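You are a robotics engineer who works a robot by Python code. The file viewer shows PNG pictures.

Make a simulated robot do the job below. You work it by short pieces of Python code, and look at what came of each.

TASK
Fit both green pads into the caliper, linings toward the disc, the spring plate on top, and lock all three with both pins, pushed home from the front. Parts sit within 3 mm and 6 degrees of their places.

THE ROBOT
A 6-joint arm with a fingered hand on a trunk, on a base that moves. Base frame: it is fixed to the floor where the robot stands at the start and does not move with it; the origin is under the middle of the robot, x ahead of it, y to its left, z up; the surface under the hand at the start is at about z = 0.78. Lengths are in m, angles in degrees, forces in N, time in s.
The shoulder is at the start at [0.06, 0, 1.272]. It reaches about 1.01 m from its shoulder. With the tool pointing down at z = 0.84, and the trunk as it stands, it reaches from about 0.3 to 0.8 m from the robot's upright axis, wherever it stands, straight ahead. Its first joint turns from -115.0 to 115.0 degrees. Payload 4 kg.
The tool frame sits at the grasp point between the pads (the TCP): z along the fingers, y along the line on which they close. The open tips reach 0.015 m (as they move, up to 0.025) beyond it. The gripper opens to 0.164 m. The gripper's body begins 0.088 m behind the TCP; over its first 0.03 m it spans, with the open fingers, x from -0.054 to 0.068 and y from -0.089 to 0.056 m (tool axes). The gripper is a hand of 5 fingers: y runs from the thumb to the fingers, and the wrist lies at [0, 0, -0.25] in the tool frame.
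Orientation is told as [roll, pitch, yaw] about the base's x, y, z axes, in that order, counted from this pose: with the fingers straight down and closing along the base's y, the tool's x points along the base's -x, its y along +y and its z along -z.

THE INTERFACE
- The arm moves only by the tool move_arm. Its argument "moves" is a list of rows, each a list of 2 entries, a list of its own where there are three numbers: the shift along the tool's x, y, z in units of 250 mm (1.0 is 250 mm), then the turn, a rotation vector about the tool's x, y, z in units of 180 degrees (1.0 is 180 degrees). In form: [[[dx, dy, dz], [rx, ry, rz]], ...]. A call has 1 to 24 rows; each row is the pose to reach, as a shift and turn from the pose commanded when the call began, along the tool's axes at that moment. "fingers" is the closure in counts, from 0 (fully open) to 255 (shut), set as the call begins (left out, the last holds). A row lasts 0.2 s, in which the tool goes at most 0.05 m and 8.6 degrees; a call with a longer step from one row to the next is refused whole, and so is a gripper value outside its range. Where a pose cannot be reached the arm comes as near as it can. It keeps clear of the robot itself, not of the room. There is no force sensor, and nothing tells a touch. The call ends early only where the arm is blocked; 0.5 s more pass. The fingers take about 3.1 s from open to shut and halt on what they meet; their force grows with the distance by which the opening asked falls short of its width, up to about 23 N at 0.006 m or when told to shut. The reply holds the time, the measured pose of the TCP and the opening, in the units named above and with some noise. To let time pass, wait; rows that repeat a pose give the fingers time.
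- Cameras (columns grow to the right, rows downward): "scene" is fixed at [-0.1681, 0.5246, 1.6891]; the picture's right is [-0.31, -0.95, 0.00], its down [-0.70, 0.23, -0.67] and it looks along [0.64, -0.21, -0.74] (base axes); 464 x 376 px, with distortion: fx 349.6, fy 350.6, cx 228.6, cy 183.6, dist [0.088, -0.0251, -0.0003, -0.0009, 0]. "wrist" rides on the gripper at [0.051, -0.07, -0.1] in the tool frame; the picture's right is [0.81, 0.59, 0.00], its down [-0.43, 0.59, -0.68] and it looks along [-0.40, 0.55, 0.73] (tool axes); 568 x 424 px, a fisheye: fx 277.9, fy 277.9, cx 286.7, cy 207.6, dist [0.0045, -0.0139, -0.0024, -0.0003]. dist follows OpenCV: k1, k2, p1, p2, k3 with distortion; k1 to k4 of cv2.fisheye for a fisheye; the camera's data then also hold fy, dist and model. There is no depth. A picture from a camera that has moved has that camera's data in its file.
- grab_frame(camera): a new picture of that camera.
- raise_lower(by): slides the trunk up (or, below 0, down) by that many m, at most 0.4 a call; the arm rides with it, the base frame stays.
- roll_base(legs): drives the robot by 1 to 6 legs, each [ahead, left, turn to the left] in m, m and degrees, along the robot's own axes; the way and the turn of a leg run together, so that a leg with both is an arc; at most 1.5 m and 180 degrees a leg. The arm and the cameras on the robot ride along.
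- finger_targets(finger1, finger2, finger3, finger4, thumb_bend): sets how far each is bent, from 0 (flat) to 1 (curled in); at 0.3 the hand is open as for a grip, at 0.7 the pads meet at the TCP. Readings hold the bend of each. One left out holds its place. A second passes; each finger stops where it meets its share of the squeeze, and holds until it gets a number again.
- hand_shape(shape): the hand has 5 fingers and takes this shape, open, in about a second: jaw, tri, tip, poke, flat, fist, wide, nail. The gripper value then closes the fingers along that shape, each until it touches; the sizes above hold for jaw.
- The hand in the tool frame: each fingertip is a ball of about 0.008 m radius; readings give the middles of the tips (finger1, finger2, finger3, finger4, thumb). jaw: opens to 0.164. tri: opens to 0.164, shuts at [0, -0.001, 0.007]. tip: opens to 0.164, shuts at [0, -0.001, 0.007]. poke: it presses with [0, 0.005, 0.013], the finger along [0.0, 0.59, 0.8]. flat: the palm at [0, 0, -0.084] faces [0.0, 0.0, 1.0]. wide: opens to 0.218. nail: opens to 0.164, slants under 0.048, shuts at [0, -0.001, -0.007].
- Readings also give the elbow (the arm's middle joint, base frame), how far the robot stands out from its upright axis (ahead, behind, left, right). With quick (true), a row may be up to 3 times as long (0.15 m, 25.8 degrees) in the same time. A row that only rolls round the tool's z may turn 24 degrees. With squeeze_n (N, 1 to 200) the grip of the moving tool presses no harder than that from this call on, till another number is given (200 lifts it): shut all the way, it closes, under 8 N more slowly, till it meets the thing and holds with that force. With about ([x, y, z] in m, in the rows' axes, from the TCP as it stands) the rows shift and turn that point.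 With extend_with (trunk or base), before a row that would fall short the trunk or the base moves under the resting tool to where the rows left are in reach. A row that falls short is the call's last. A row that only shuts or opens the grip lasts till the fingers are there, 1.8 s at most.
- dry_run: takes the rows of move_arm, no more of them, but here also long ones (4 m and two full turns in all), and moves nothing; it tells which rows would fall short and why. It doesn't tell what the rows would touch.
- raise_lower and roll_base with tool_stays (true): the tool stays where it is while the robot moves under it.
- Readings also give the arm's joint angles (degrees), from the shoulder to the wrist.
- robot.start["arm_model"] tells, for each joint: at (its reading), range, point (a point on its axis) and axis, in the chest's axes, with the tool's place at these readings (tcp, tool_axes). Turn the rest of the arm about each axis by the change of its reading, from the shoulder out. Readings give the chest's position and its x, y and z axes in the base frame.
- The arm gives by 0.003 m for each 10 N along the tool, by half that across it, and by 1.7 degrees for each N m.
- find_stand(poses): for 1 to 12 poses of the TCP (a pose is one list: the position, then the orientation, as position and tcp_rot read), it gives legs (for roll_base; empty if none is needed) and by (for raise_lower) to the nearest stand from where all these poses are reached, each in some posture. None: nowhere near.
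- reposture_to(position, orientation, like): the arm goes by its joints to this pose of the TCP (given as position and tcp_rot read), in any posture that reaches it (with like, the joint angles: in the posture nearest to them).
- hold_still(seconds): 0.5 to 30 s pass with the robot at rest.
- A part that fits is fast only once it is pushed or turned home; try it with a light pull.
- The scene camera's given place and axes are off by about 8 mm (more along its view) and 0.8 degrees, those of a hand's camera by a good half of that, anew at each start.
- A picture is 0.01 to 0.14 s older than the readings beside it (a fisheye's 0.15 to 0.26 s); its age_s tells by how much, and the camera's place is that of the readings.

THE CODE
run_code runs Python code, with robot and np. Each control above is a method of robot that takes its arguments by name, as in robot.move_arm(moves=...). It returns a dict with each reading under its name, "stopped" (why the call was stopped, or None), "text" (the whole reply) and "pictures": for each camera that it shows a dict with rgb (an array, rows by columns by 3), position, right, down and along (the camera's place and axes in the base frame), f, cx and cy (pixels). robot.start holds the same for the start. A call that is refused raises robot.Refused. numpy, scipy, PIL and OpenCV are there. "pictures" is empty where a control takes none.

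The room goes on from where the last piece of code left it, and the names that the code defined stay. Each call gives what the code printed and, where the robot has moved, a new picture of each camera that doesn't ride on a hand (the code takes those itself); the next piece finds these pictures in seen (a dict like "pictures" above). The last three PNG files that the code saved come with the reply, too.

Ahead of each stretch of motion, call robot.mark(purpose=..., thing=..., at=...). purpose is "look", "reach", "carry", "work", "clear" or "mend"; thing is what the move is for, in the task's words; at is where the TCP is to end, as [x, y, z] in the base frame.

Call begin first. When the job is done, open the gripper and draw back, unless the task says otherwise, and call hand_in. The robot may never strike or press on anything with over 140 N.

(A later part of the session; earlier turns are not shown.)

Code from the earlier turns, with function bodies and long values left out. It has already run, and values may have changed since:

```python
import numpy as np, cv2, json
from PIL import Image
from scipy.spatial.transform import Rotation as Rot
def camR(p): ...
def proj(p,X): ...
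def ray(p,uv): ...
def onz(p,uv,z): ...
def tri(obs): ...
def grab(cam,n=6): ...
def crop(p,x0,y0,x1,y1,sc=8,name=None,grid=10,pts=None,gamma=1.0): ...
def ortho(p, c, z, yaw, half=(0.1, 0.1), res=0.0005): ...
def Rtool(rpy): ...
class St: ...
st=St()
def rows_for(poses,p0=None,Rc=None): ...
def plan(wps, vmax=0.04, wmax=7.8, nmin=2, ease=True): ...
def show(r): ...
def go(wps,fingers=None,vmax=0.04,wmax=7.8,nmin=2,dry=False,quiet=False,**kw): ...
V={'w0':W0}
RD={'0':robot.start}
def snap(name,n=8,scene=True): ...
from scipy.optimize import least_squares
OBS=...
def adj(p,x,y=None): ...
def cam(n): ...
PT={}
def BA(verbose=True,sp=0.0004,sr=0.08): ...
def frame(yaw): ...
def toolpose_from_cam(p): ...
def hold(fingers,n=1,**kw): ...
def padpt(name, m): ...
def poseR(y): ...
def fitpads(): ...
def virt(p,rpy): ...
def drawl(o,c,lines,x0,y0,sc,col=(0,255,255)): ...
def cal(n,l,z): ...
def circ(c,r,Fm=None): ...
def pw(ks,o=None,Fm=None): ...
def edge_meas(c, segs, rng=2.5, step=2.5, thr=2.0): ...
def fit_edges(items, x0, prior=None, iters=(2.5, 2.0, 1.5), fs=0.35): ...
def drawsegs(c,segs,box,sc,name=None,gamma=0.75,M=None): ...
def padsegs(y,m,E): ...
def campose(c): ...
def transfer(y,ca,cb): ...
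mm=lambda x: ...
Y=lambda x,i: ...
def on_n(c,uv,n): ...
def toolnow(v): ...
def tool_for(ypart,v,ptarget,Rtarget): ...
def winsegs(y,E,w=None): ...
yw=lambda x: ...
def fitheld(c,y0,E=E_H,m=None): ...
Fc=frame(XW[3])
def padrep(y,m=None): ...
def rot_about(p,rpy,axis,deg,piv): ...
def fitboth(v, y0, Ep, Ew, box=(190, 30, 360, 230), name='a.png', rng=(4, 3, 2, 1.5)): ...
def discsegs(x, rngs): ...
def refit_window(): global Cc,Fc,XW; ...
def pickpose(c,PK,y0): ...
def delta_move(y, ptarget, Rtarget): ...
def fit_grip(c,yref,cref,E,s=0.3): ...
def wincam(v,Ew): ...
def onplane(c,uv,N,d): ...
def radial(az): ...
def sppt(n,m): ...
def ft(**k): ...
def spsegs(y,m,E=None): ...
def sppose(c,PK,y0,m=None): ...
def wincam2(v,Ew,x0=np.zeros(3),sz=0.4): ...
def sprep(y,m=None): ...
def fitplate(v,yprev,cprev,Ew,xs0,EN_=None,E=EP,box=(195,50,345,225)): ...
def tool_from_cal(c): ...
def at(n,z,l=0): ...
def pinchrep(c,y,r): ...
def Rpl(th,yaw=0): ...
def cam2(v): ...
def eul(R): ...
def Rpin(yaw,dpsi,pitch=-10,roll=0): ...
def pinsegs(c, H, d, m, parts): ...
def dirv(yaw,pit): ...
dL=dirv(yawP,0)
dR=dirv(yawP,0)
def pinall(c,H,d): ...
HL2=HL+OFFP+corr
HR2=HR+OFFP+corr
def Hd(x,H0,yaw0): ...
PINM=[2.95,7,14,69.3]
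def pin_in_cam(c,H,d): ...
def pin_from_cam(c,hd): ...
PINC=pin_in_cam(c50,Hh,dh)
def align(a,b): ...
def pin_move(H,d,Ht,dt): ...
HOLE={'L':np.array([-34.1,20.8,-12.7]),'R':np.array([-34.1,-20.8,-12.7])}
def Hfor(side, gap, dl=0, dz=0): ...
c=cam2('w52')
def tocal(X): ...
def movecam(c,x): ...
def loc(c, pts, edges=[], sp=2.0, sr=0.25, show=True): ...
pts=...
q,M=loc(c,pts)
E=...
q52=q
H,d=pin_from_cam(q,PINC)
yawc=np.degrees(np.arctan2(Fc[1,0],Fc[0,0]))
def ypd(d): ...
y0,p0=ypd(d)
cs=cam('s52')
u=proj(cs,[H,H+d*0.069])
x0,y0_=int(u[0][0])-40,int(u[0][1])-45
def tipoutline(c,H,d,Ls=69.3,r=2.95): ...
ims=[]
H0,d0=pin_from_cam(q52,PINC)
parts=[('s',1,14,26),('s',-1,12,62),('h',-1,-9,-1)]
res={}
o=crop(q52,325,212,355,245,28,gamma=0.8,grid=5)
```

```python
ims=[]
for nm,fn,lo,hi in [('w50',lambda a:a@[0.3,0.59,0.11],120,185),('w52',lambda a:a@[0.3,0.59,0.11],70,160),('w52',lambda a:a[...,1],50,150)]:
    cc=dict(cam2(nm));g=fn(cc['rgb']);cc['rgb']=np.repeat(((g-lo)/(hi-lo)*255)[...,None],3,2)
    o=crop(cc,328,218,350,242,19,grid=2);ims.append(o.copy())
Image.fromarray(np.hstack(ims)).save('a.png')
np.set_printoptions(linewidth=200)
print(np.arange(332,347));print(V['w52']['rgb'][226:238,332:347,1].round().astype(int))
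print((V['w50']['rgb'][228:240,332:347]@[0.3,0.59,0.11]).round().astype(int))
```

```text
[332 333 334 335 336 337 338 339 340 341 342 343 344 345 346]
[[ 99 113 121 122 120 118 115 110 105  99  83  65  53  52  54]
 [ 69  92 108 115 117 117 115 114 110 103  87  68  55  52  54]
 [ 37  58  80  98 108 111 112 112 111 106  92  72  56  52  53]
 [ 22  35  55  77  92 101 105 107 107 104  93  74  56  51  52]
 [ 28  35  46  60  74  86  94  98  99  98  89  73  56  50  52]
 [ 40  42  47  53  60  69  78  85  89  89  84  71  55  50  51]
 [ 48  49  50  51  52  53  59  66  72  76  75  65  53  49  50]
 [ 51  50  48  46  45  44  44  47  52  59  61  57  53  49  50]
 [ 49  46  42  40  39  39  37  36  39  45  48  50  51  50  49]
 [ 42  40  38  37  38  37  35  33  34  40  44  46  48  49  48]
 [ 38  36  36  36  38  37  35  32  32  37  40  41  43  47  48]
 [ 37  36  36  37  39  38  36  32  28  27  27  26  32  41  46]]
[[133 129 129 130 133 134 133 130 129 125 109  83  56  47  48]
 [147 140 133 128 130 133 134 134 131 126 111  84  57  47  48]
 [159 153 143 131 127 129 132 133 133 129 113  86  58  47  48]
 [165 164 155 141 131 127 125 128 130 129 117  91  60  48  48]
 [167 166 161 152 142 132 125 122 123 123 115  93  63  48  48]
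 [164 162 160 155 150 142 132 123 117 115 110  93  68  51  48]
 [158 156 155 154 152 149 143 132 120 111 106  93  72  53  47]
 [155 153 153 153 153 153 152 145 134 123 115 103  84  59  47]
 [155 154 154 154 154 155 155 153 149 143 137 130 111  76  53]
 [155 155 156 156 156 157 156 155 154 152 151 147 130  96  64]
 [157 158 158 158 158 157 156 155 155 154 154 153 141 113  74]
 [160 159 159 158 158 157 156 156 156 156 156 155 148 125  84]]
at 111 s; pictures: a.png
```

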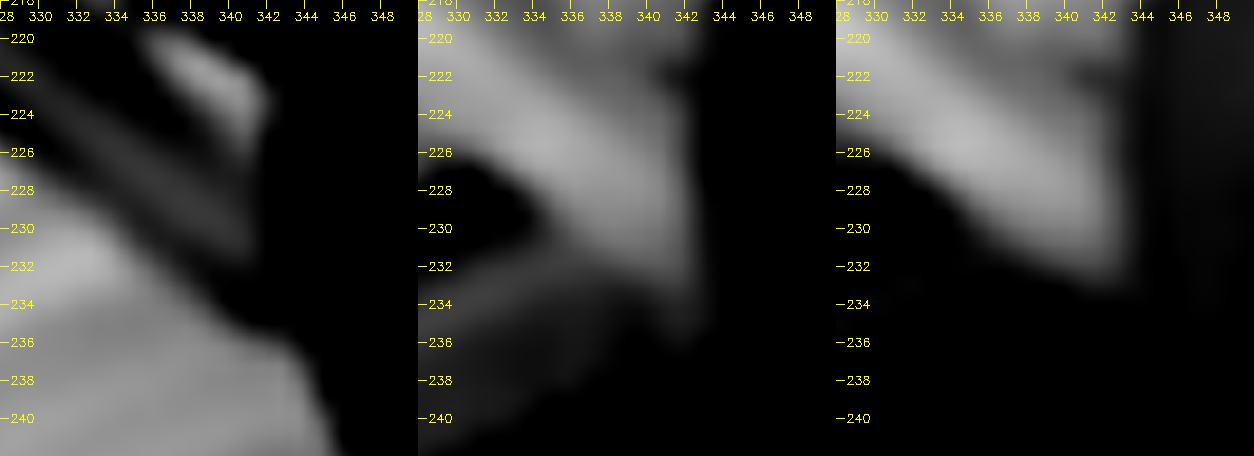

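```python
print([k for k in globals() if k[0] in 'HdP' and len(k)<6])
print([k for k in V if k>='w44'])
for nm in ['w46','w47','w48','w49','w50','w51']:
    if nm in V: print(nm,V[nm]['cmd'][0].round(4),V[nm]['cmd'][1].round(1),RD[nm].get('bend'),RD[nm].get('time',RD[nm].get('t')))
ims=[]
for nm in ['w48','w49','w50']:
    cc=cam(nm);o=crop(cc,260,160,370,270,4,gamma=0.8)
    if 'HL2' in globals() and nm!='w50': drawl(o,cc,[tipoutline(cc,HL2,dL)],260,160,4)
    if nm=='w50': drawl(o,cc,[tipoutline(cc,*pin_from_cam(cc,PINC))],260,160,4)
    ims.append(o)
Image.fromarray(np.hstack(ims)).save('a.png')
```

```text
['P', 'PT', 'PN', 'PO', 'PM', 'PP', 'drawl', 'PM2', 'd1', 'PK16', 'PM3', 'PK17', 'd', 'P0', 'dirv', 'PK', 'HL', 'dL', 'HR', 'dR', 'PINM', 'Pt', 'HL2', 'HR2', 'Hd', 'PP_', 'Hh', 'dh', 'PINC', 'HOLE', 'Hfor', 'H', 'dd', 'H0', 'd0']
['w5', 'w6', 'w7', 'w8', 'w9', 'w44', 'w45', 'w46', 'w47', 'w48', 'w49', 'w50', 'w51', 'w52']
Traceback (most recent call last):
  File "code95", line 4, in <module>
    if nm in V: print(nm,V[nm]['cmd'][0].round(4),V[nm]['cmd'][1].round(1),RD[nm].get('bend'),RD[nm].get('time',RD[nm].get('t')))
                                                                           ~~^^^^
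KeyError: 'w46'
at 111 s; pictures: none, as the robot has not moved
```

```python
for nm in ['w46','w47','w48','w49','w50','w51']:
    if nm in V: print(nm,V[nm]['cmd'][0].round(4),V[nm]['cmd'][1].round(1),RD[nm[1:]].get('bend'),RD[nm[1:]].get('fingertips'))
ims=[]
for nm in ['w48','w49','w50']:
    cc=cam(nm);o=crop(cc,260,160,370,270,6,gamma=0.8)
    if nm!='w50': drawl(o,cc,[tipoutline(cc,HL2,dL)],260,160,6)
    if nm=='w50': drawl(o,cc,[tipoutline(cc,*pin_from_cam(cc,PINC))],260,160,6)
    ims.append(o)
Image.fromarray(np.hstack(ims[:2])).save('a.png');Image.fromarray(ims[2]).save('b.png')
```

```text
w46 [ 0.6213 -0.0471  0.8451] [ 14.    0.  -74.5] [0.59, 0.1, 0.04, 0.59, 0.57] [[0.0291, -0.0095, 0.0071], [0.0662, 0.0921, -0.0095], [-0.0699, 0.0946, -0.0096], [-0.0294, -0.0094, 0.0059], [0.0002, -0.0356, 0.0056]]
w47 [ 0.623  -0.047   0.8097] [ 14.    0.  -74.3] [0.59, 0.1, 0.04, 0.59, 0.57] [[0.0291, -0.0095, 0.0071], [0.0662, 0.0921, -0.0095], [-0.0699, 0.0946, -0.0096], [-0.0294, -0.0094, 0.0059], [0.0002, -0.0356, 0.0056]]
w48 [ 0.623  -0.047   0.8097] [ 14.    0.  -74.3] [0.66, 0.1, 0.04, 0.66, 0.63] [[0.0123, -0.0038, 0.0089], [0.0662, 0.0921, -0.0095], [-0.0699, 0.0946, -0.0096], [-0.0135, -0.0041, 0.0093], [0.0002, -0.0222, 0.0075]]
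w49 [ 0.623  -0.047   0.8097] [ 14.    0.  -74.3] [0.66, 0.1, 0.04, 0.66, 0.65] [[0.011, -0.0027, 0.0092], [0.0662, 0.0921, -0.0095], [-0.0699, 0.0946, -0.0096], [-0.0132, -0.0027, 0.0101], [-0.0003, -0.0179, 0.0065]]
w50 [ 0.623  -0.047   0.8447] [ 14.    0.  -74.3] [0.66, 0.1, 0.04, 0.65, 0.65] [[0.011, -0.0027, 0.0092], [0.0662, 0.0921, -0.0095], [-0.0699, 0.0946, -0.0096], [-0.0132, -0.0027, 0.0101], [-0.0003, -0.0179, 0.0065]]
w51 [0.5747 0.1896 1.0057] [ 15.6  -0.  -74.4] [0.66, 0.1, 0.04, 0.66, 0.65] [[0.011, -0.0027, 0.0092], [0.0662, 0.0921, -0.0095], [-0.0699, 0.0946, -0.0096], [-0.0132, -0.0027, 0.0101], [-0.0003, -0.0179, 0.0065]]
at 111 s; pictures: a.png, b.png
```

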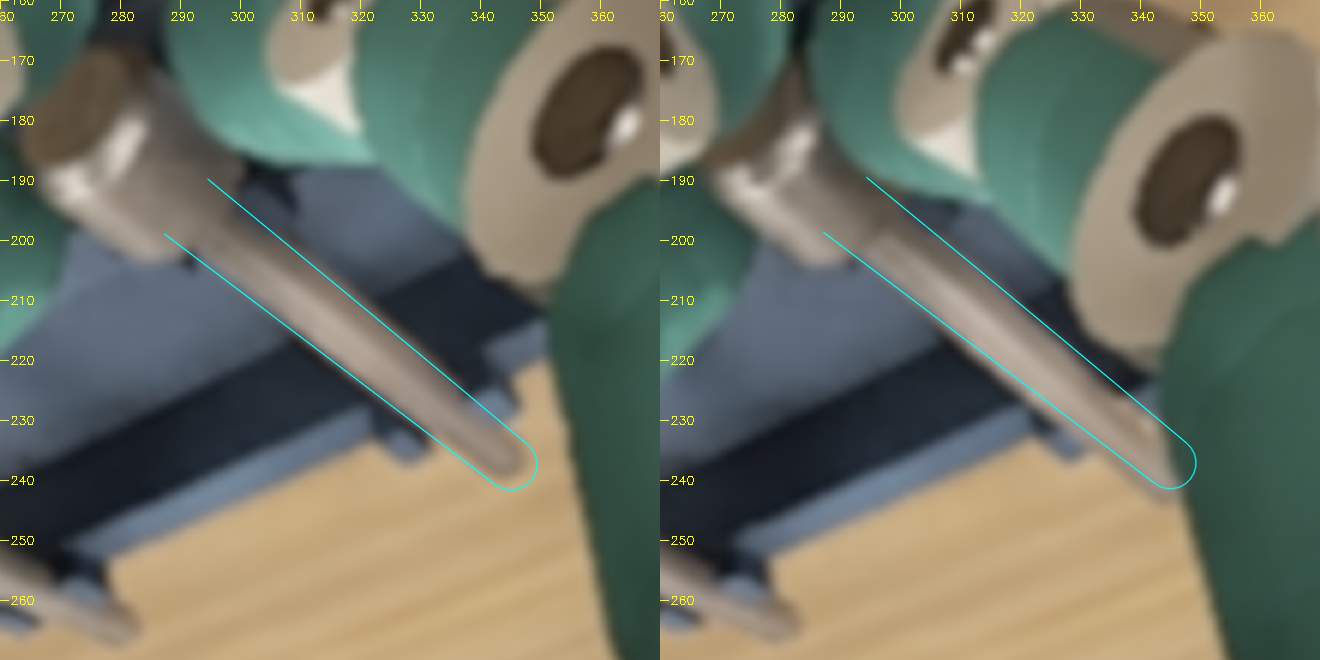

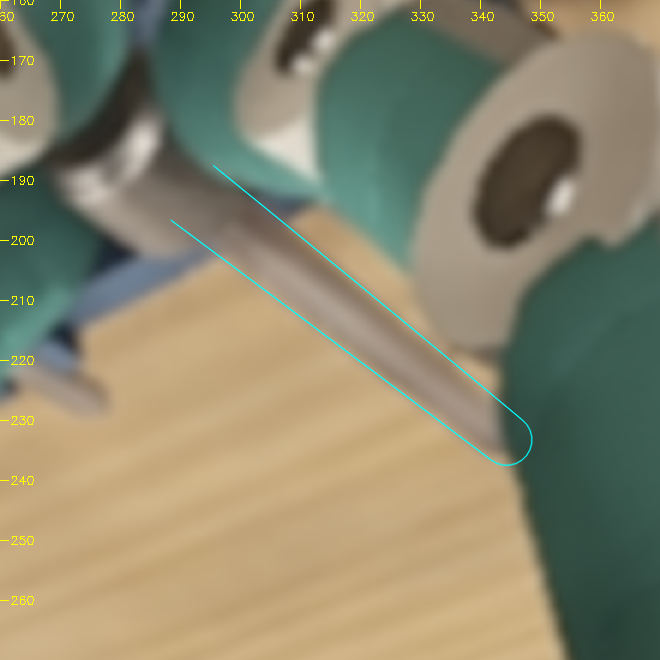

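```python
H,d=res['droop'];d=dirv(y0-0.1,np.degrees(np.arcsin(d[2]))-0.2)
PINC=pin_in_cam(q52,H,d)
p,e=pin_move(H,d,Hfor('L',5,0,0.3),dirv(yawc,0.2))
print(p,e,tocal(p)-tocal(st.p))
robot.mark(purpose='carry',thing='pin',at=[float(a) for a in p])
go([(p,e)],vmax=0.008)
snap('53',n=12);c=cam2('w53')
for k in ['boltL','boltR','boltFL']: print(k,proj(c,np.array([PT[k]]))[0].round(1))
hp=proj(c,[cal(*HOLE['R'])])[0];print(hp)
o=drawsegs(c,pinall(c,*pin_from_cam(c,PINC)),(260,170,380,290),9)
drawl(o,c,[circ(cal(*HOLE['R']),0.004),circ(cal(*HOLE['L']),0.004)],260,170,9);Image.fromarray(o).save('a.png')
Image.fromarray(np.clip(V['w53']['rgb'],0,255).astype(np.uint8)).resize((1136,848),Image.LANCZOS).save('b.png')
```

```text
[0.59723958 0.1949109  1.00195019] [ 17.67753979  -0.0305094  -74.40068542] [23.1475619  -0.74430812 -3.7740384 ]
{'t': 111.9, 'position': [0.5977, 0.1952, 1.0025], 'tcp_rot': [17.6, 0.0, -74.6], 'grip_width': 0.0053, 'stopped': None, 'joint angles': [-8.1, 30.2, 0.0, 116.2, 7.6, 16.2, -14.3], 'chest position': [0.0025, 0.1099, 1.2715]}
meas-cmd mm [0.5 0.3 0.5]
boltL [340.5  50.8]
boltR [223.  131.1]
boltFL [372.5 105.2]
[299.41554258 256.15061499]
at 112 s; pictures: scene, a.png, b.png
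```

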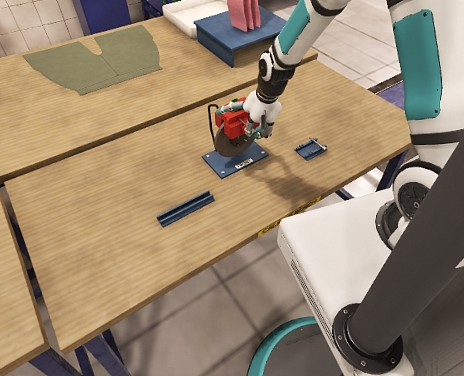

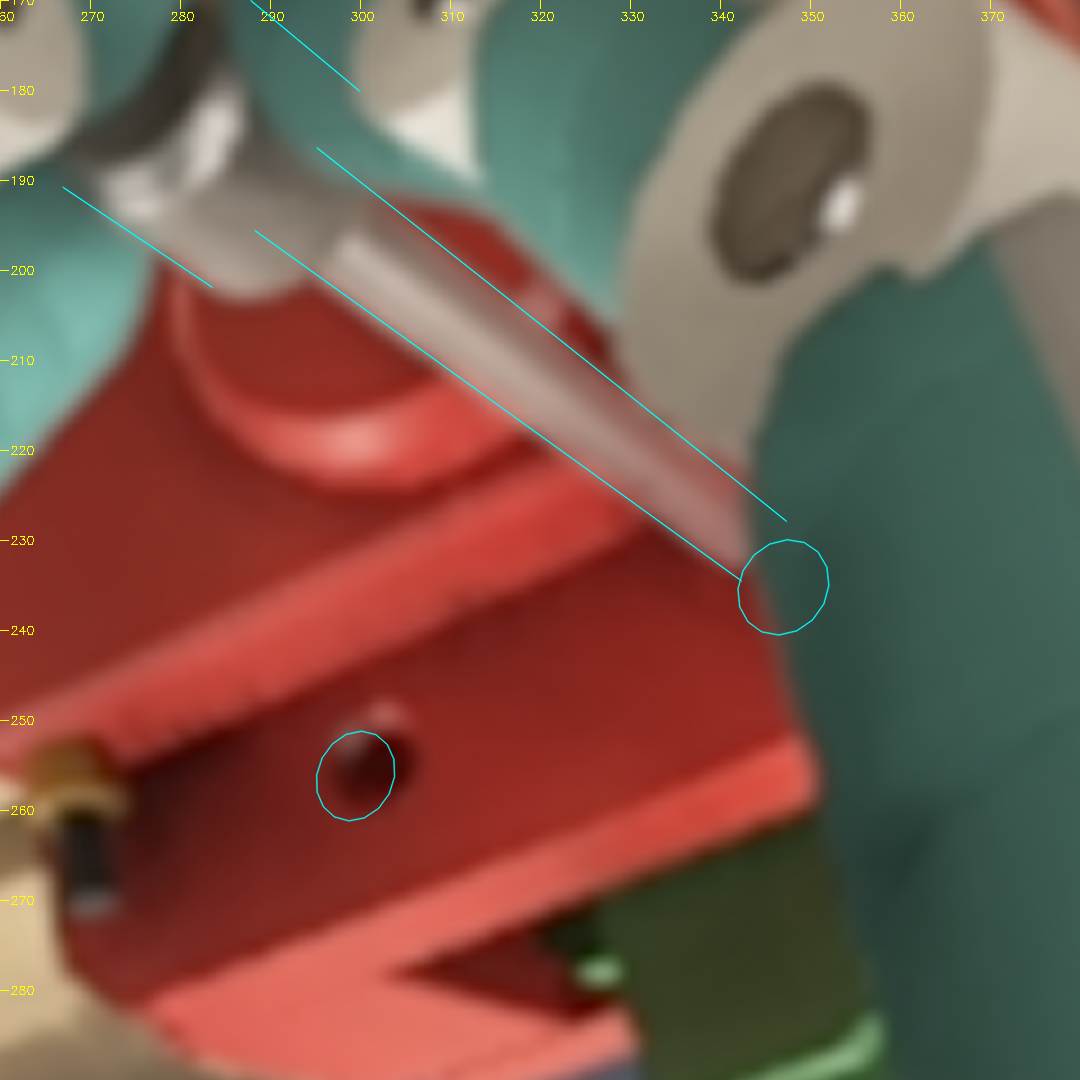

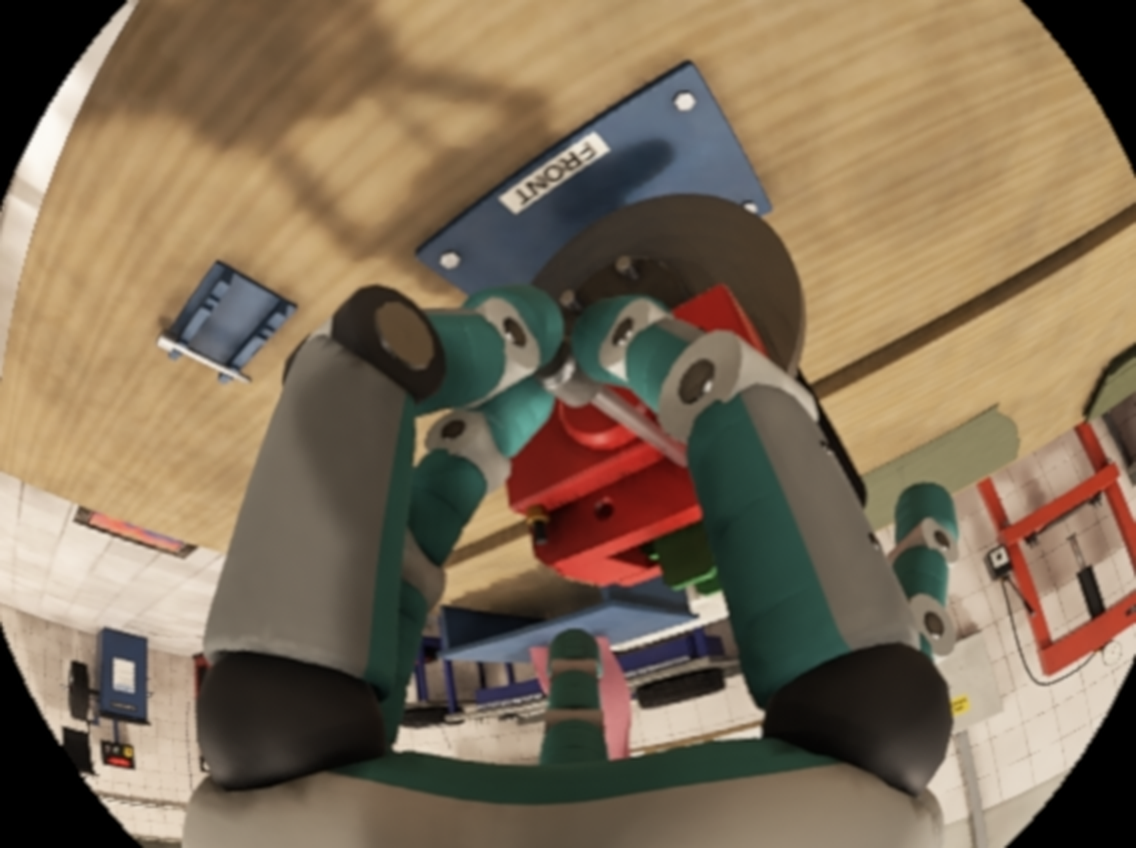

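```python
def blob(c,uv,r=6):
    g=c['rgb'].mean(2);u0,v0=np.round(uv).astype(int)
    for it in range(3):
        w=g[v0-r:v0+r+1,u0-r:u0+r+1];t=(w.max()+np.median(w[[0,-1]]))/2;m=np.clip((w-t)/(w.max()-t)*3+0.5,0,1)
        yy,xx=np.mgrid[-r:r+1,-r:r+1];uv=np.array([u0+(m*xx).sum()/m.sum(),v0+(m*yy).sum()/m.sum()]);u0,v0=np.round(uv).astype(int)
    return uv
for nm in ['w52','w53']:
    cc=cam2(nm);print([blob(cc,proj(cc,np.array([PT[k]]))[0]).round(1) for k in ['boltL','boltR']])
ims=[crop(cam2('w52'),301,248,325,272,20,grid=2,gamma=0.6),crop(cam2('w53'),289,242,313,266,20,grid=2,gamma=0.6)]
Image.fromarray(np.hstack(ims)).save('a.png')
# edge heights as seen in w52
for (n,l0,l1,z) in [(-34.1,-45,5,-0.8),(-19.5,-28,0,-0.8),(-34.1,-35,8,-23),(-45,-50,5,-26)]:
    for cc in [q52]:
        x,sd,e,M=fit_edges([(cc,lambda x:[(cal(n,l0,z+x[0]),cal(n,l1,z+x[1]),0,1)])],[0,0])
        print(n,(z+x).round(2),e)
```

```text
[array([351.9,  68.9]), array([238.6, 141.8])]
[array([342.2,  50.6]), array([224.3, 129.9])]
-34.1 [0.74 0.64] 0.04722668203253851
-19.5 [0.92 0.98] 0.049013766106909495
-34.1 [-21.92 -22.12] 0.03627031749686056
-45 [-25.65 -25.8 ] 0.08480549551925083
at 112 s; pictures: a.png
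```

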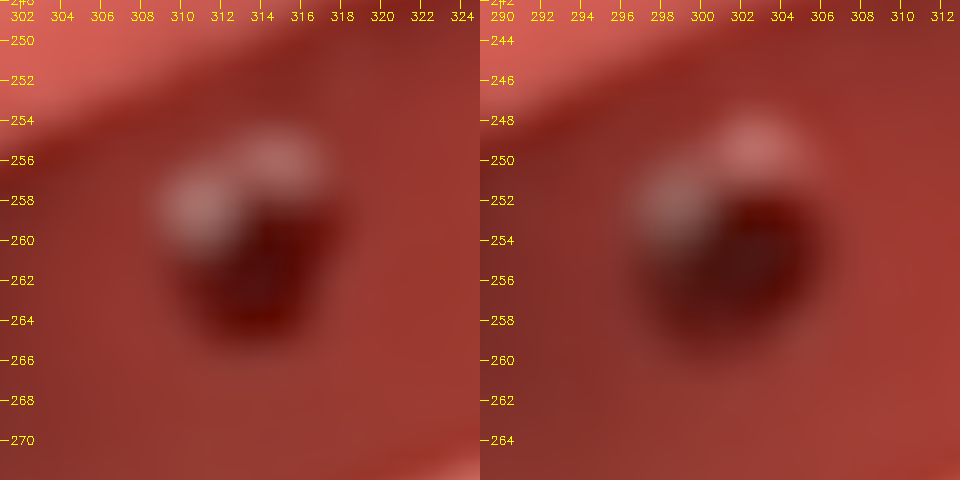

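```python
EDG=[(cal(-34.1,-45,0.7),cal(-34.1,0,0.7),0,1),(cal(-19.5,-28,0.95),cal(-19.5,-5,0.95),0,1),(cal(-34.1,-35,-22),cal(-34.1,8,-22),0,1)]
# side edge of the window (gives l), as seen in w52
x,sd,e,M=fit_edges([(q52,lambda x:[(cal(-15,-33.15+x[0],0.9),cal(12,-33.15+x[0],0.9),0,1)])],[0]);print(x,e)
EDG.append((cal(-15,-33.15+x[0],0.9),cal(12,-33.15+x[0],0.9),0,1))
def locate(nm,hole=None,edges=None,side='R',bolts=('boltL','boltR'),extra=[]):
    c=cam2(nm);pts=[(PT[k],blob(c,proj(c,np.array([PT[k]]))[0]),0.4) for k in bolts]+list(extra)
    if hole is not None: pts.append((cal(*HOLE[side]),hole,0.4))
    q,M=loc(c,pts,EDG if edges is None else edges)
    return q,M
def report(q,P=None):
    H,d=pin_from_cam(q,PINC if P is None else P);print('head',tocal(H).round(1),'tip',tocal(H+d*0.0693).round(1),'yaw/pitch',(np.array(ypd(d))-[yawc,0]).round(2));return H,d
def pinres(q,smax=62):
    Hh,dd=pin_from_cam(q,PINC)
    for parts in ([('s',1,14,min(26,smax))],[('s',-1,12,smax)],[('h',-1,-9,-1)]):
        S=pinsegs(q,Hh,dd,PINM,parts);m=edge_meas(q,S,2.5)
        if m: print(parts,np.round([ (a[2]-proj(q,[S[0][0]+(S[0][1]-S[0][0])*a[1]])[0])@a[3] for a in m],1))
q53,M=locate('w53',(301.5,254.2));report(q53);pinres(q53);pinres(q52)
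q,M=locate('w53');report(q)
o=drawsegs(q53,pinall(q53,*pin_from_cam(q53,PINC))+EDG,(260,180,380,300),9,M=M)
drawl(o,q53,[circ(cal(*HOLE['R']),0.004),circ(cal(*HOLE['L']),0.004)],260,180,9);Image.fromarray(o).save('a.png')
```

```text
[1.56194671] 0.09170116324419042
loc [-0.54 -1.87  1.32 -0.06  0.1   0.09] sd [0.93 0.96 0.5  0.13 0.16 0.2 ] [array([-0.1, -0.3]), array([0.1, 0.1]), array([-0.2,  0.1])]
head [-109.1   19.9  -13.1] tip [-39.8  20.  -12.9] yaw/pitch [0.08 0.18]
[('s', 1, 14, 26)] [-0.1 -0.1 -0.1]
[('s', -1, 12, 62)] [ 0.4  0.4  0.4  0.2  0.2  0.3  0.4  0.4  0.1 -0.   0.1  0.1 -0.   0.  -0.2 -0.1 -0.  -0.1]
[('h', -1, -9, -1)] [-0.8 -0.5  0.1  0.1]
[('s', 1, 14, 26)] [-0.2 -0.2 -0.2 -0.2 -0.3]
[('s', -1, 12, 62)] [ 0.5  0.4  0.3  0.2  0.2  0.3  0.3  0.3  0.1 -0.   0.   0.1  0.1  0.2 -0.  -0.2 -0.2 -0.3]
[('h', -1, -9, -1)] [-0.7 -0.4 -0.   0.1]
loc [-0.62 -1.35  1.19 -0.13  0.08  0.05] sd [0.93 1.11 0.52 0.15 0.16 0.19] [array([-0.2, -0.3]), array([0.1, 0.1])]
head [-109.2   20.2  -13.1] tip [-39.9  20.3 -12.9] yaw/pitch [0.05 0.2 ]
at 112 s; pictures: a.png
```

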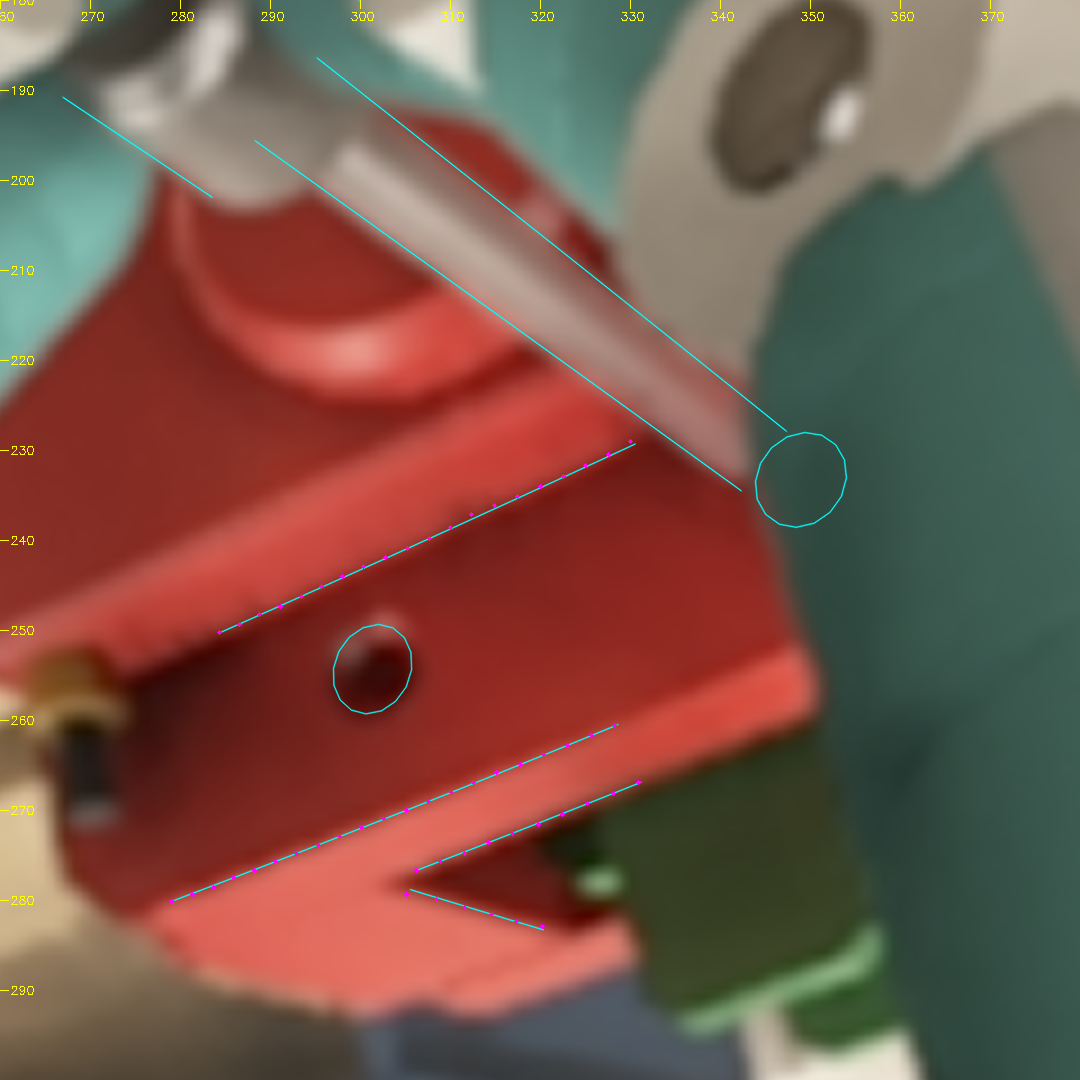

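```python
p=st.p+Fc@np.array([0,0.6,0.5])*1e-3
p1=p+Fc@np.array([3,0,0])*1e-3;p2=p+Fc@np.array([16,0,0])*1e-3
robot.mark(purpose='work',thing='pin',at=[float(a) for a in p2])
go([(p1,st.rpy),(p2,st.rpy)],vmax=0.003)
snap('54',n=12)
def viewpin(nm,hole=None,box=(240,170,380,300),sc=8,smax=55,**k):
    q,M=locate(nm,hole,**k);report(q);pinres(q,smax)
    o=drawsegs(q,pinall(q,*pin_from_cam(q,PINC))+EDG,box,sc,M=M)
    drawl(o,q,[circ(cal(*HOLE['R']),0.004),circ(cal(*HOLE['L']),0.004)],box[0],box[1],sc);Image.fromarray(o).save('a.png');return q
q54=viewpin('w54')
```

```text
{'t': 113.7, 'position': [0.6049, 0.1976, 1.0034], 'tcp_rot': [16.9, 0.0, -74.6], 'grip_width': 0.0047, 'stopped': None, 'joint angles': [-8.4, 31.6, 0.0, 113.6, 6.6, 18.2, -13.0], 'chest position': [-0.0004, 0.1083, 1.2714]}
meas-cmd mm [-7.6 -2.1  0.9]
loc [ 0.04 -0.99  2.21 -0.17  0.06  0.02] sd [0.86 1.07 0.47 0.15 0.16 0.18] [array([-0.2, -0.2]), array([0., 0.])]
head [-100.2   20.9  -12.1] tip [-30.9  21.  -12.7] yaw/pitch [ 0.07 -0.48]
[('s', 1, 14, 26)] [-1.3 -0.8 -0.6]
[('s', -1, 12, 55)] [-0.8 -0.7 -0.6 -0.4 -0.4 -0.2 -0.2 -0.1 -0.  -0.1 -0.1  0.1  0.3  0.4  0.5  0.5]
at 114 s; pictures: scene, a.png
```

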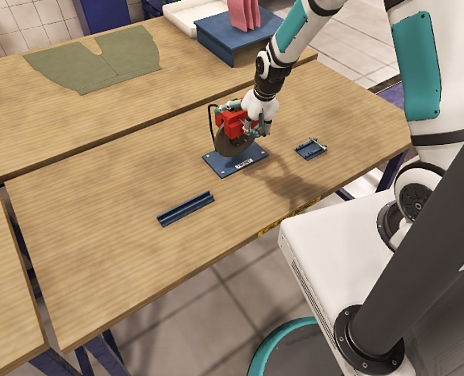

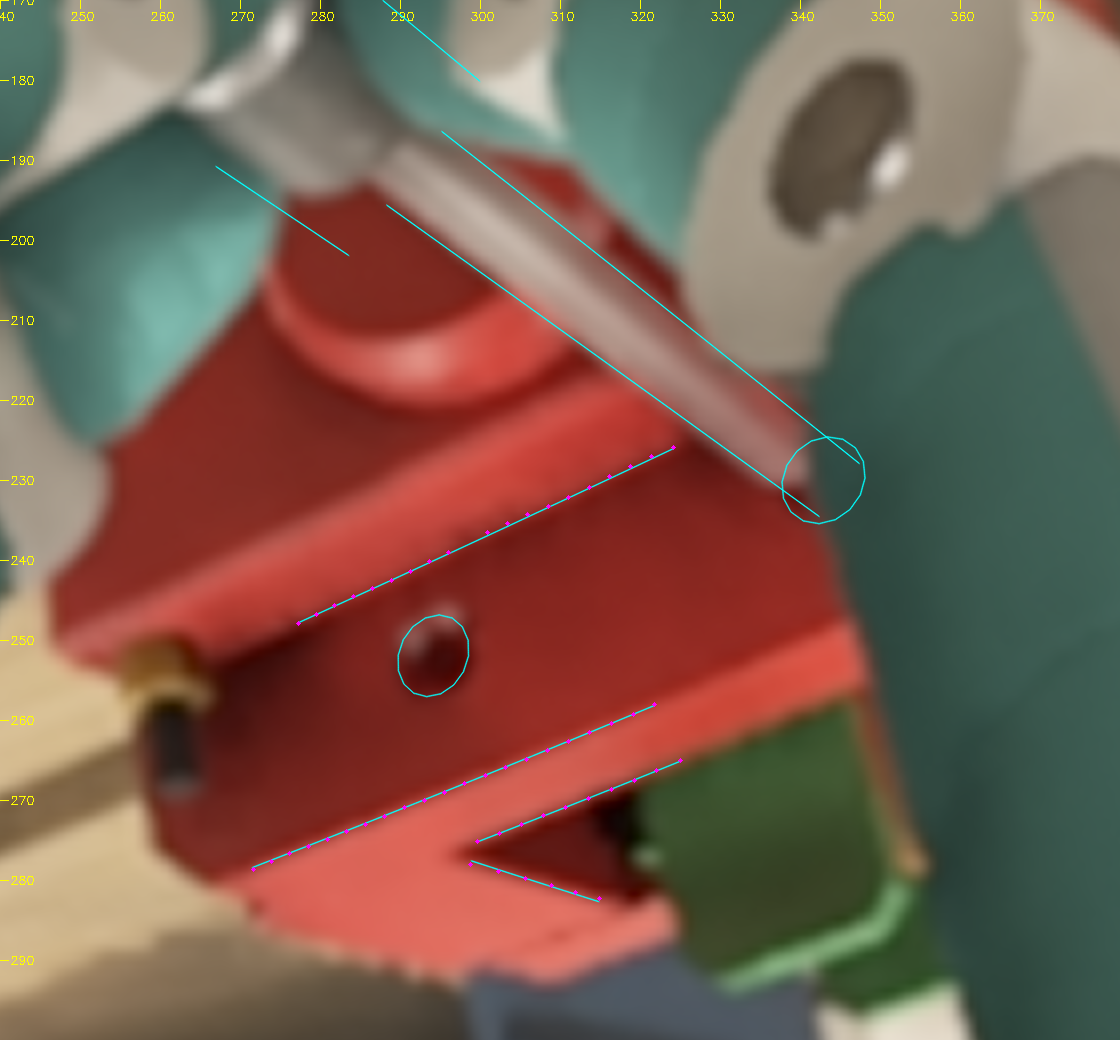

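```python
print(st.r['fingertips'],st.r['bend'])
ims=[crop(q53,322,212,356,246,16,grid=4,gamma=0.6),crop(q54,322,212,356,246,16,grid=4,gamma=0.6)]
Image.fromarray(np.hstack(ims)).save('a.png')
ims=[]
for nm,q in [('s52',q52),('s53',q53),('s54',q54)]:
    cs=cam(nm);o=crop(cs,228,106,258,136,15,grid=5,gamma=0.7);ims.append(o)
    print(proj(cs,[cal(*HOLE['L']),cal(*HOLE['R'])]).round(1),proj(cs,[pin_from_cam(q,PINC)[0]+pin_from_cam(q,PINC)[1]*0.068]).round(1))
Image.fromarray(np.hstack(ims)).save('b.png')
Image.fromarray(np.clip(V['w54']['rgb'],0,255).astype(np.uint8)).resize((1136,848),Image.LANCZOS).save('c.png')
print(OBS['holeL'],OBS['holeR'])
```

```text
[[0.0131, -0.0057, 0.0089], [0.0662, 0.0921, -0.0095], [-0.0699, 0.0946, -0.0096], [-0.0127, -0.0048, 0.0102], [-0.0003, -0.0201, 0.0075]] [0.66, 0.1, 0.04, 0.66, 0.64]
[[237.7 117.8]
 [248.4 113.2]] [[243.  122.3]]
[[237.7 117.8]
 [248.4 113.2]] [[239.2 118.9]]
[[237.7 117.8]
 [248.4 113.2]] [[237.3 117.5]]
{'s0': (237.6, 117.6), 'w0': (175.5, 176), 'w1': (197.5, 237.7), 'w11': (254.7, 66.7), 'w12': (273.5, 63.5), 'w9': (253, 49.3), 'w23': (283.7, 93.7), 'w20': (294.8, 97.5), 'w22': (297.7, 117.7)} {'s0': (248.2, 113.1), 'w0': (149.7, 162), 'w11': (187.8, 121.7), 'w12': (222.7, 94), 'w23': (230.3, 100.8), 'w20': (240.5, 131.5)}
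at 114 s; pictures: a.png, b.png, c.png
```

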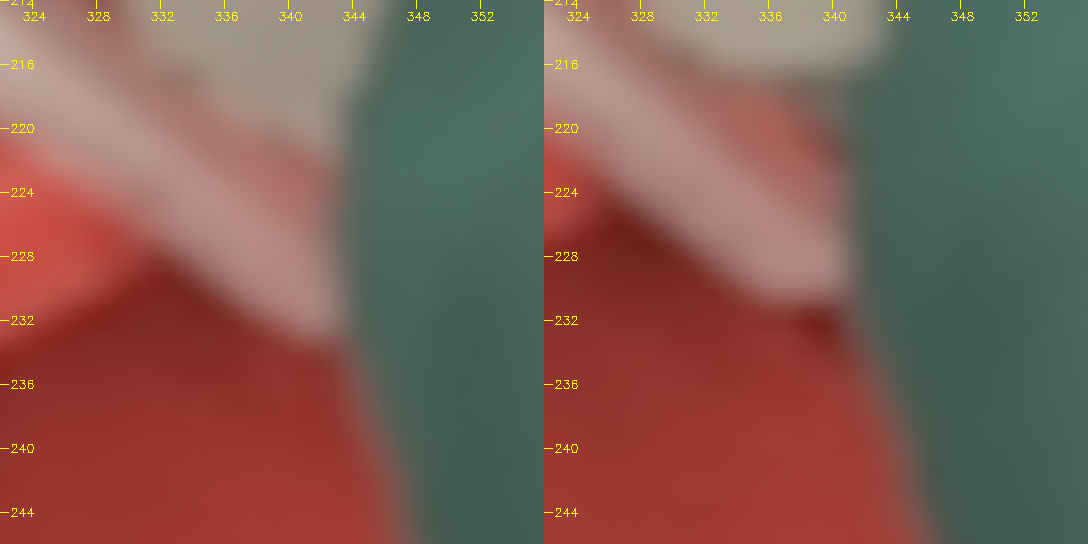

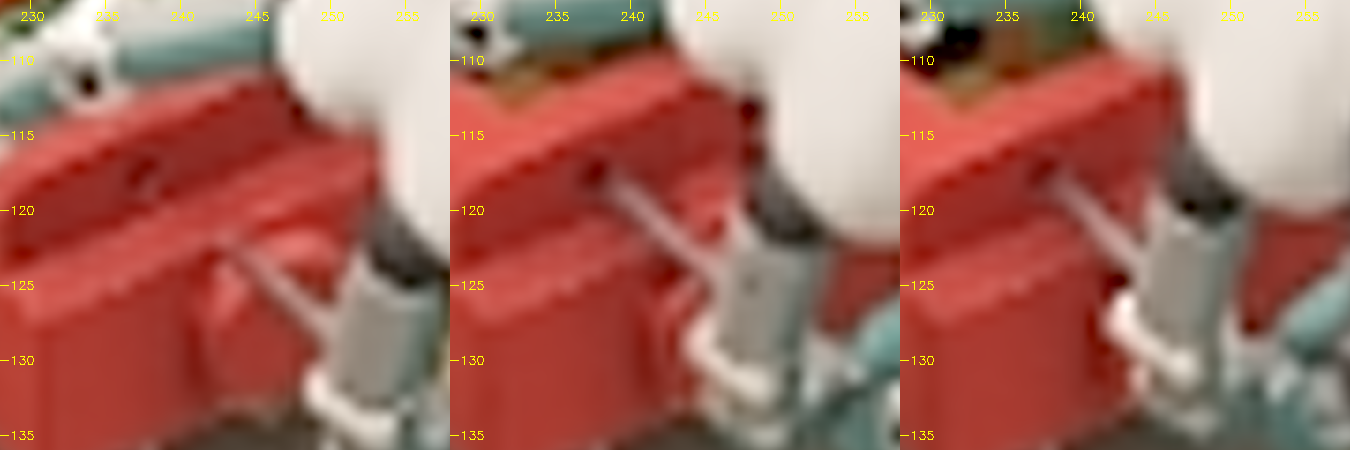

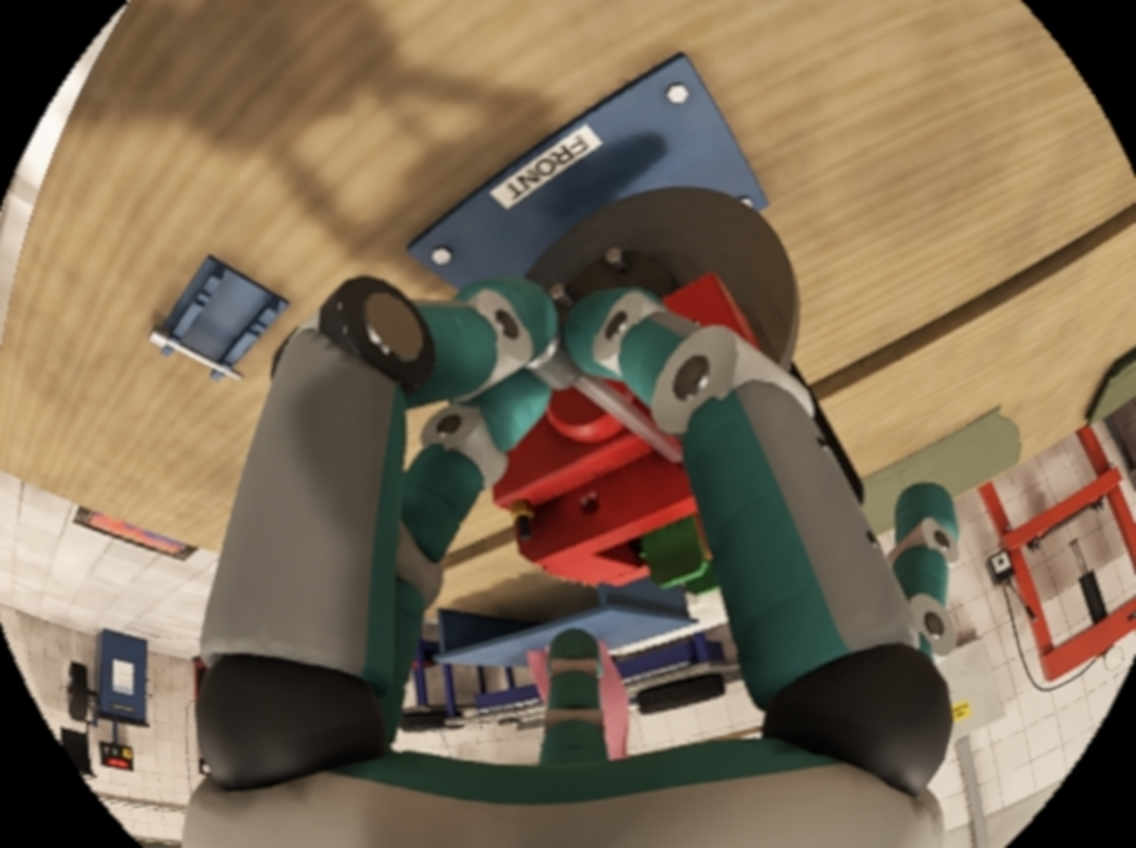

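```python
def toolof(c):
    p,e=toolpose_from_cam(c);return p,Rtool(e)
def intool(v,q,X):
    # calibrated camera -> tool frame (same rigid relation in all views)
    c0=cam(v);p,R=toolof(V[v]);pc,Rc=campose(q);pc0,Rc0=campose(c0)
    return R.T@(pc0+Rc0@Rc.T@(X-pc)-p)*1000
H,d=pin_from_cam(q53,PINC)
print('before',intool('w53',q53,H).round(1),intool('w53',q53,H-d*0.008).round(1),intool('w53',q53,H-d*0.014).round(1), ypd(dL),ypd(dR),tocal(HL2),tocal(HR2))
def ring(H,d,r,a0=0,a1=360,n=24):
    u=np.cross([0,0,1],d);u/=np.linalg.norm(u);w=np.cross(d,u)
    return [H+r*1e-3*(u*np.cos(t)+w*np.sin(t)) for t in np.radians(np.linspace(a0,a1,n))]
ims=[]
for q,dx in [(q53,[0,0,0,0,0]),(q54,[-6,0,-2.2,0,1.8])]:
    H,d=pin_from_cam(q,PINC);y_,p_=ypd(d);H=H+Fc@np.array(dx[:3])*1e-3;d=dirv(y_+dx[3],p_+dx[4])
    o=crop(q,255,160,310,212,11,gamma=0.7,grid=5);o2=o.copy()
    drawl(o,q,[ring(H,d,7),ring(H-d*0.014,d,7),ring(H,d,2.95),tipoutline(q,H,d)],255,160,11);ims.append(np.vstack([o2,o]))
Image.fromarray(np.hstack(ims)).save('a.png')
```

```text
before [ 0.9  3.6 10.9] [ 0.9 -4.1  8.5] [ 1.  -9.8  6.8] (np.float64(15.5), np.float64(0.0)) (np.float64(15.5), np.float64(0.0)) [-149.20730049 -221.86870925 -202.54846008] [-148.79447328 -276.4639653  -202.54846008]
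at 114 s; pictures: a.png
```

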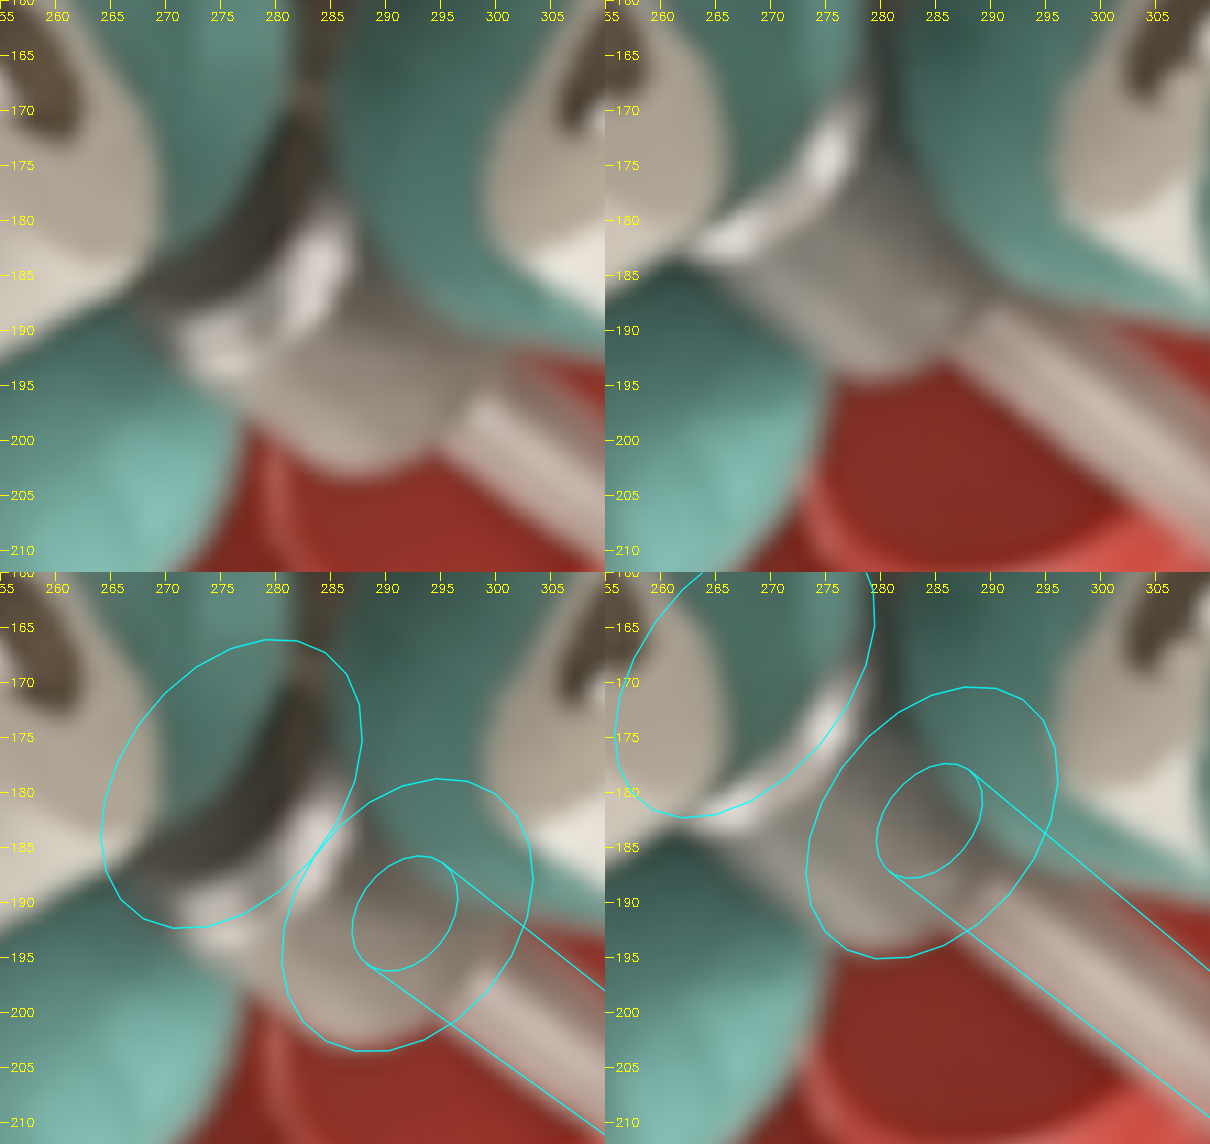

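```python
def onplane_n(q,uv,n):
    pc=np.array(q['position']);r=ray(q,np.array(uv,float)).ravel();nn=Fc[:,0];t=((cal(n,0,0)-pc)@nn)/(r@nn);return pc+r*t
for uv in [(337.3,226.5),(338,227),(338.7,227.5)]:
    print(uv,tocal(onplane_n(q54,uv,-36.7)).round(1))
# hole R in this view
ims=[crop(q54,282,240,306,264,18,grid=2,gamma=0.6)]
drawl(ims[0],q54,[circ(cal(*HOLE['R']),0.004)],282,240,18)
cc=dict(q54);g=cc['rgb'][...,1];cc['rgb']=np.repeat(((g-10)/(150-10)*255)[...,None],3,2)
o=crop(cc,326,216,350,240,18,grid=2);drawl(o,q54,[circ(cal(*HOLE['L']),0.004)],326,216,18);cv2.circle(o,(int((338-326)*18),int((227-216)*18)),int(4.14*18),(255,255,0),1);ims.append(o)
cc=dict(cam('w48'));g=cc['rgb']@[0.3,0.59,0.11];cc['rgb']=np.repeat(((g-100)/(190-100)*255)[...,None],3,2)
o=crop(cc,331,224,355,248,18,grid=2);cv2.circle(o,(int((343.3-331)*18),int((235.7-224)*18)),int(4.14*18),(255,255,0),1);ims.append(o)
Image.fromarray(np.hstack(ims)).save('a.png')
```

```text
(337.3, 226.5) [-36.7  18.4 -15.7]
(338, 227) [-36.7  18.8 -15.1]
(338.7, 227.5) [-36.7  19.2 -14.5]
at 114 s; pictures: a.png
```

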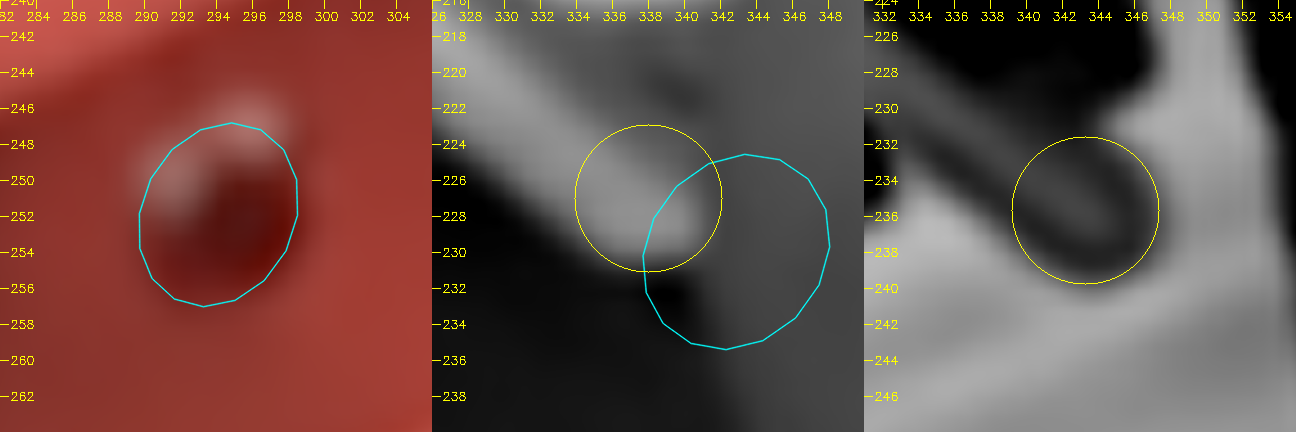

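```python
Tsph=onplane_n(q54,(338,227),-36.7)
H54,d54=pin_from_cam(q54,PINC);H54=H54+Fc@np.array([-6,0,-2.2])*1e-3
print(tocal(H54),np.linalg.norm(Tsph-H54)*1000,ypd((Tsph-H54)/np.linalg.norm(Tsph-H54)))
p1=st.p+Fc@np.array([-11,0,0.5])*1e-3;p2=st.p+Fc@np.array([-13.5,1.8,3.0])*1e-3
robot.mark(purpose='mend',thing='pin',at=[float(a) for a in p2])
go([(p1,st.rpy),(p2,st.rpy)],vmax=0.004)
snap('55',n=12)
q55=viewpin('w55')
print(st.r['fingertips'],st.r['bend'])
def gview(q,box,sc,lo=10,hi=150):
    cc=dict(q);g=cc['rgb'][...,1];cc['rgb']=np.repeat(((g-lo)/(hi-lo)*255)[...,None],3,2);return crop(cc,*box,sc,grid=2)
Image.fromarray(np.hstack([gview(q,(328,216,352,240),18) for q in (q53,q54,q55)])).save('b.png')
```

```text
[-106.16000937   20.89993762  -14.34812717] 69.49495184579796 (np.float64(13.439058311078867), np.float64(-0.6084494950127993))
{'t': 114.9, 'position': [0.599, 0.1988, 1.0058], 'tcp_rot': [17.6, -0.2, -74.7], 'grip_width': 0.0033, 'stopped': None, 'joint angles': [-8.4, 29.9, 0.0, 115.9, 7.0, 16.9, -13.4], 'chest position': [0.0018, 0.1094, 1.2721]}
meas-cmd mm [-0.   0.9  0.3]
loc [-1.06 -2.11 -0.26 -0.14  0.21  0.02] sd [0.99 1.18 0.54 0.16 0.18 0.19] [array([-0.3, -0.2]), array([0.1, 0. ])]
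head [-106.6   21.7   -9.7] tip [-37.3  21.7  -9.6] yaw/pitch [0.   0.09]
[('s', 1, 14, 26)] [2. 2. 2. 2.]
[('s', -1, 12, 55)] [-1.9 -1.8 -1.8 -1.8 -1.6 -1.6 -1.6 -1.7 -1.5 -1.4 -1.5 -1.5 -1.5 -1.4 -1.2 -1.2]
[('h', -1, -9, -1)] [ 0.6 -0.5  0.2]
[[0.011, 0.0009, 0.0081], [0.0662, 0.0921, -0.0095], [-0.0699, 0.0946, -0.0096], [-0.0115, -0.0017, 0.0085], [0.0003, -0.0131, 0.0046]] [0.68, 0.1, 0.04, 0.67, 0.66]
at 115 s; pictures: scene, a.png, b.png
```

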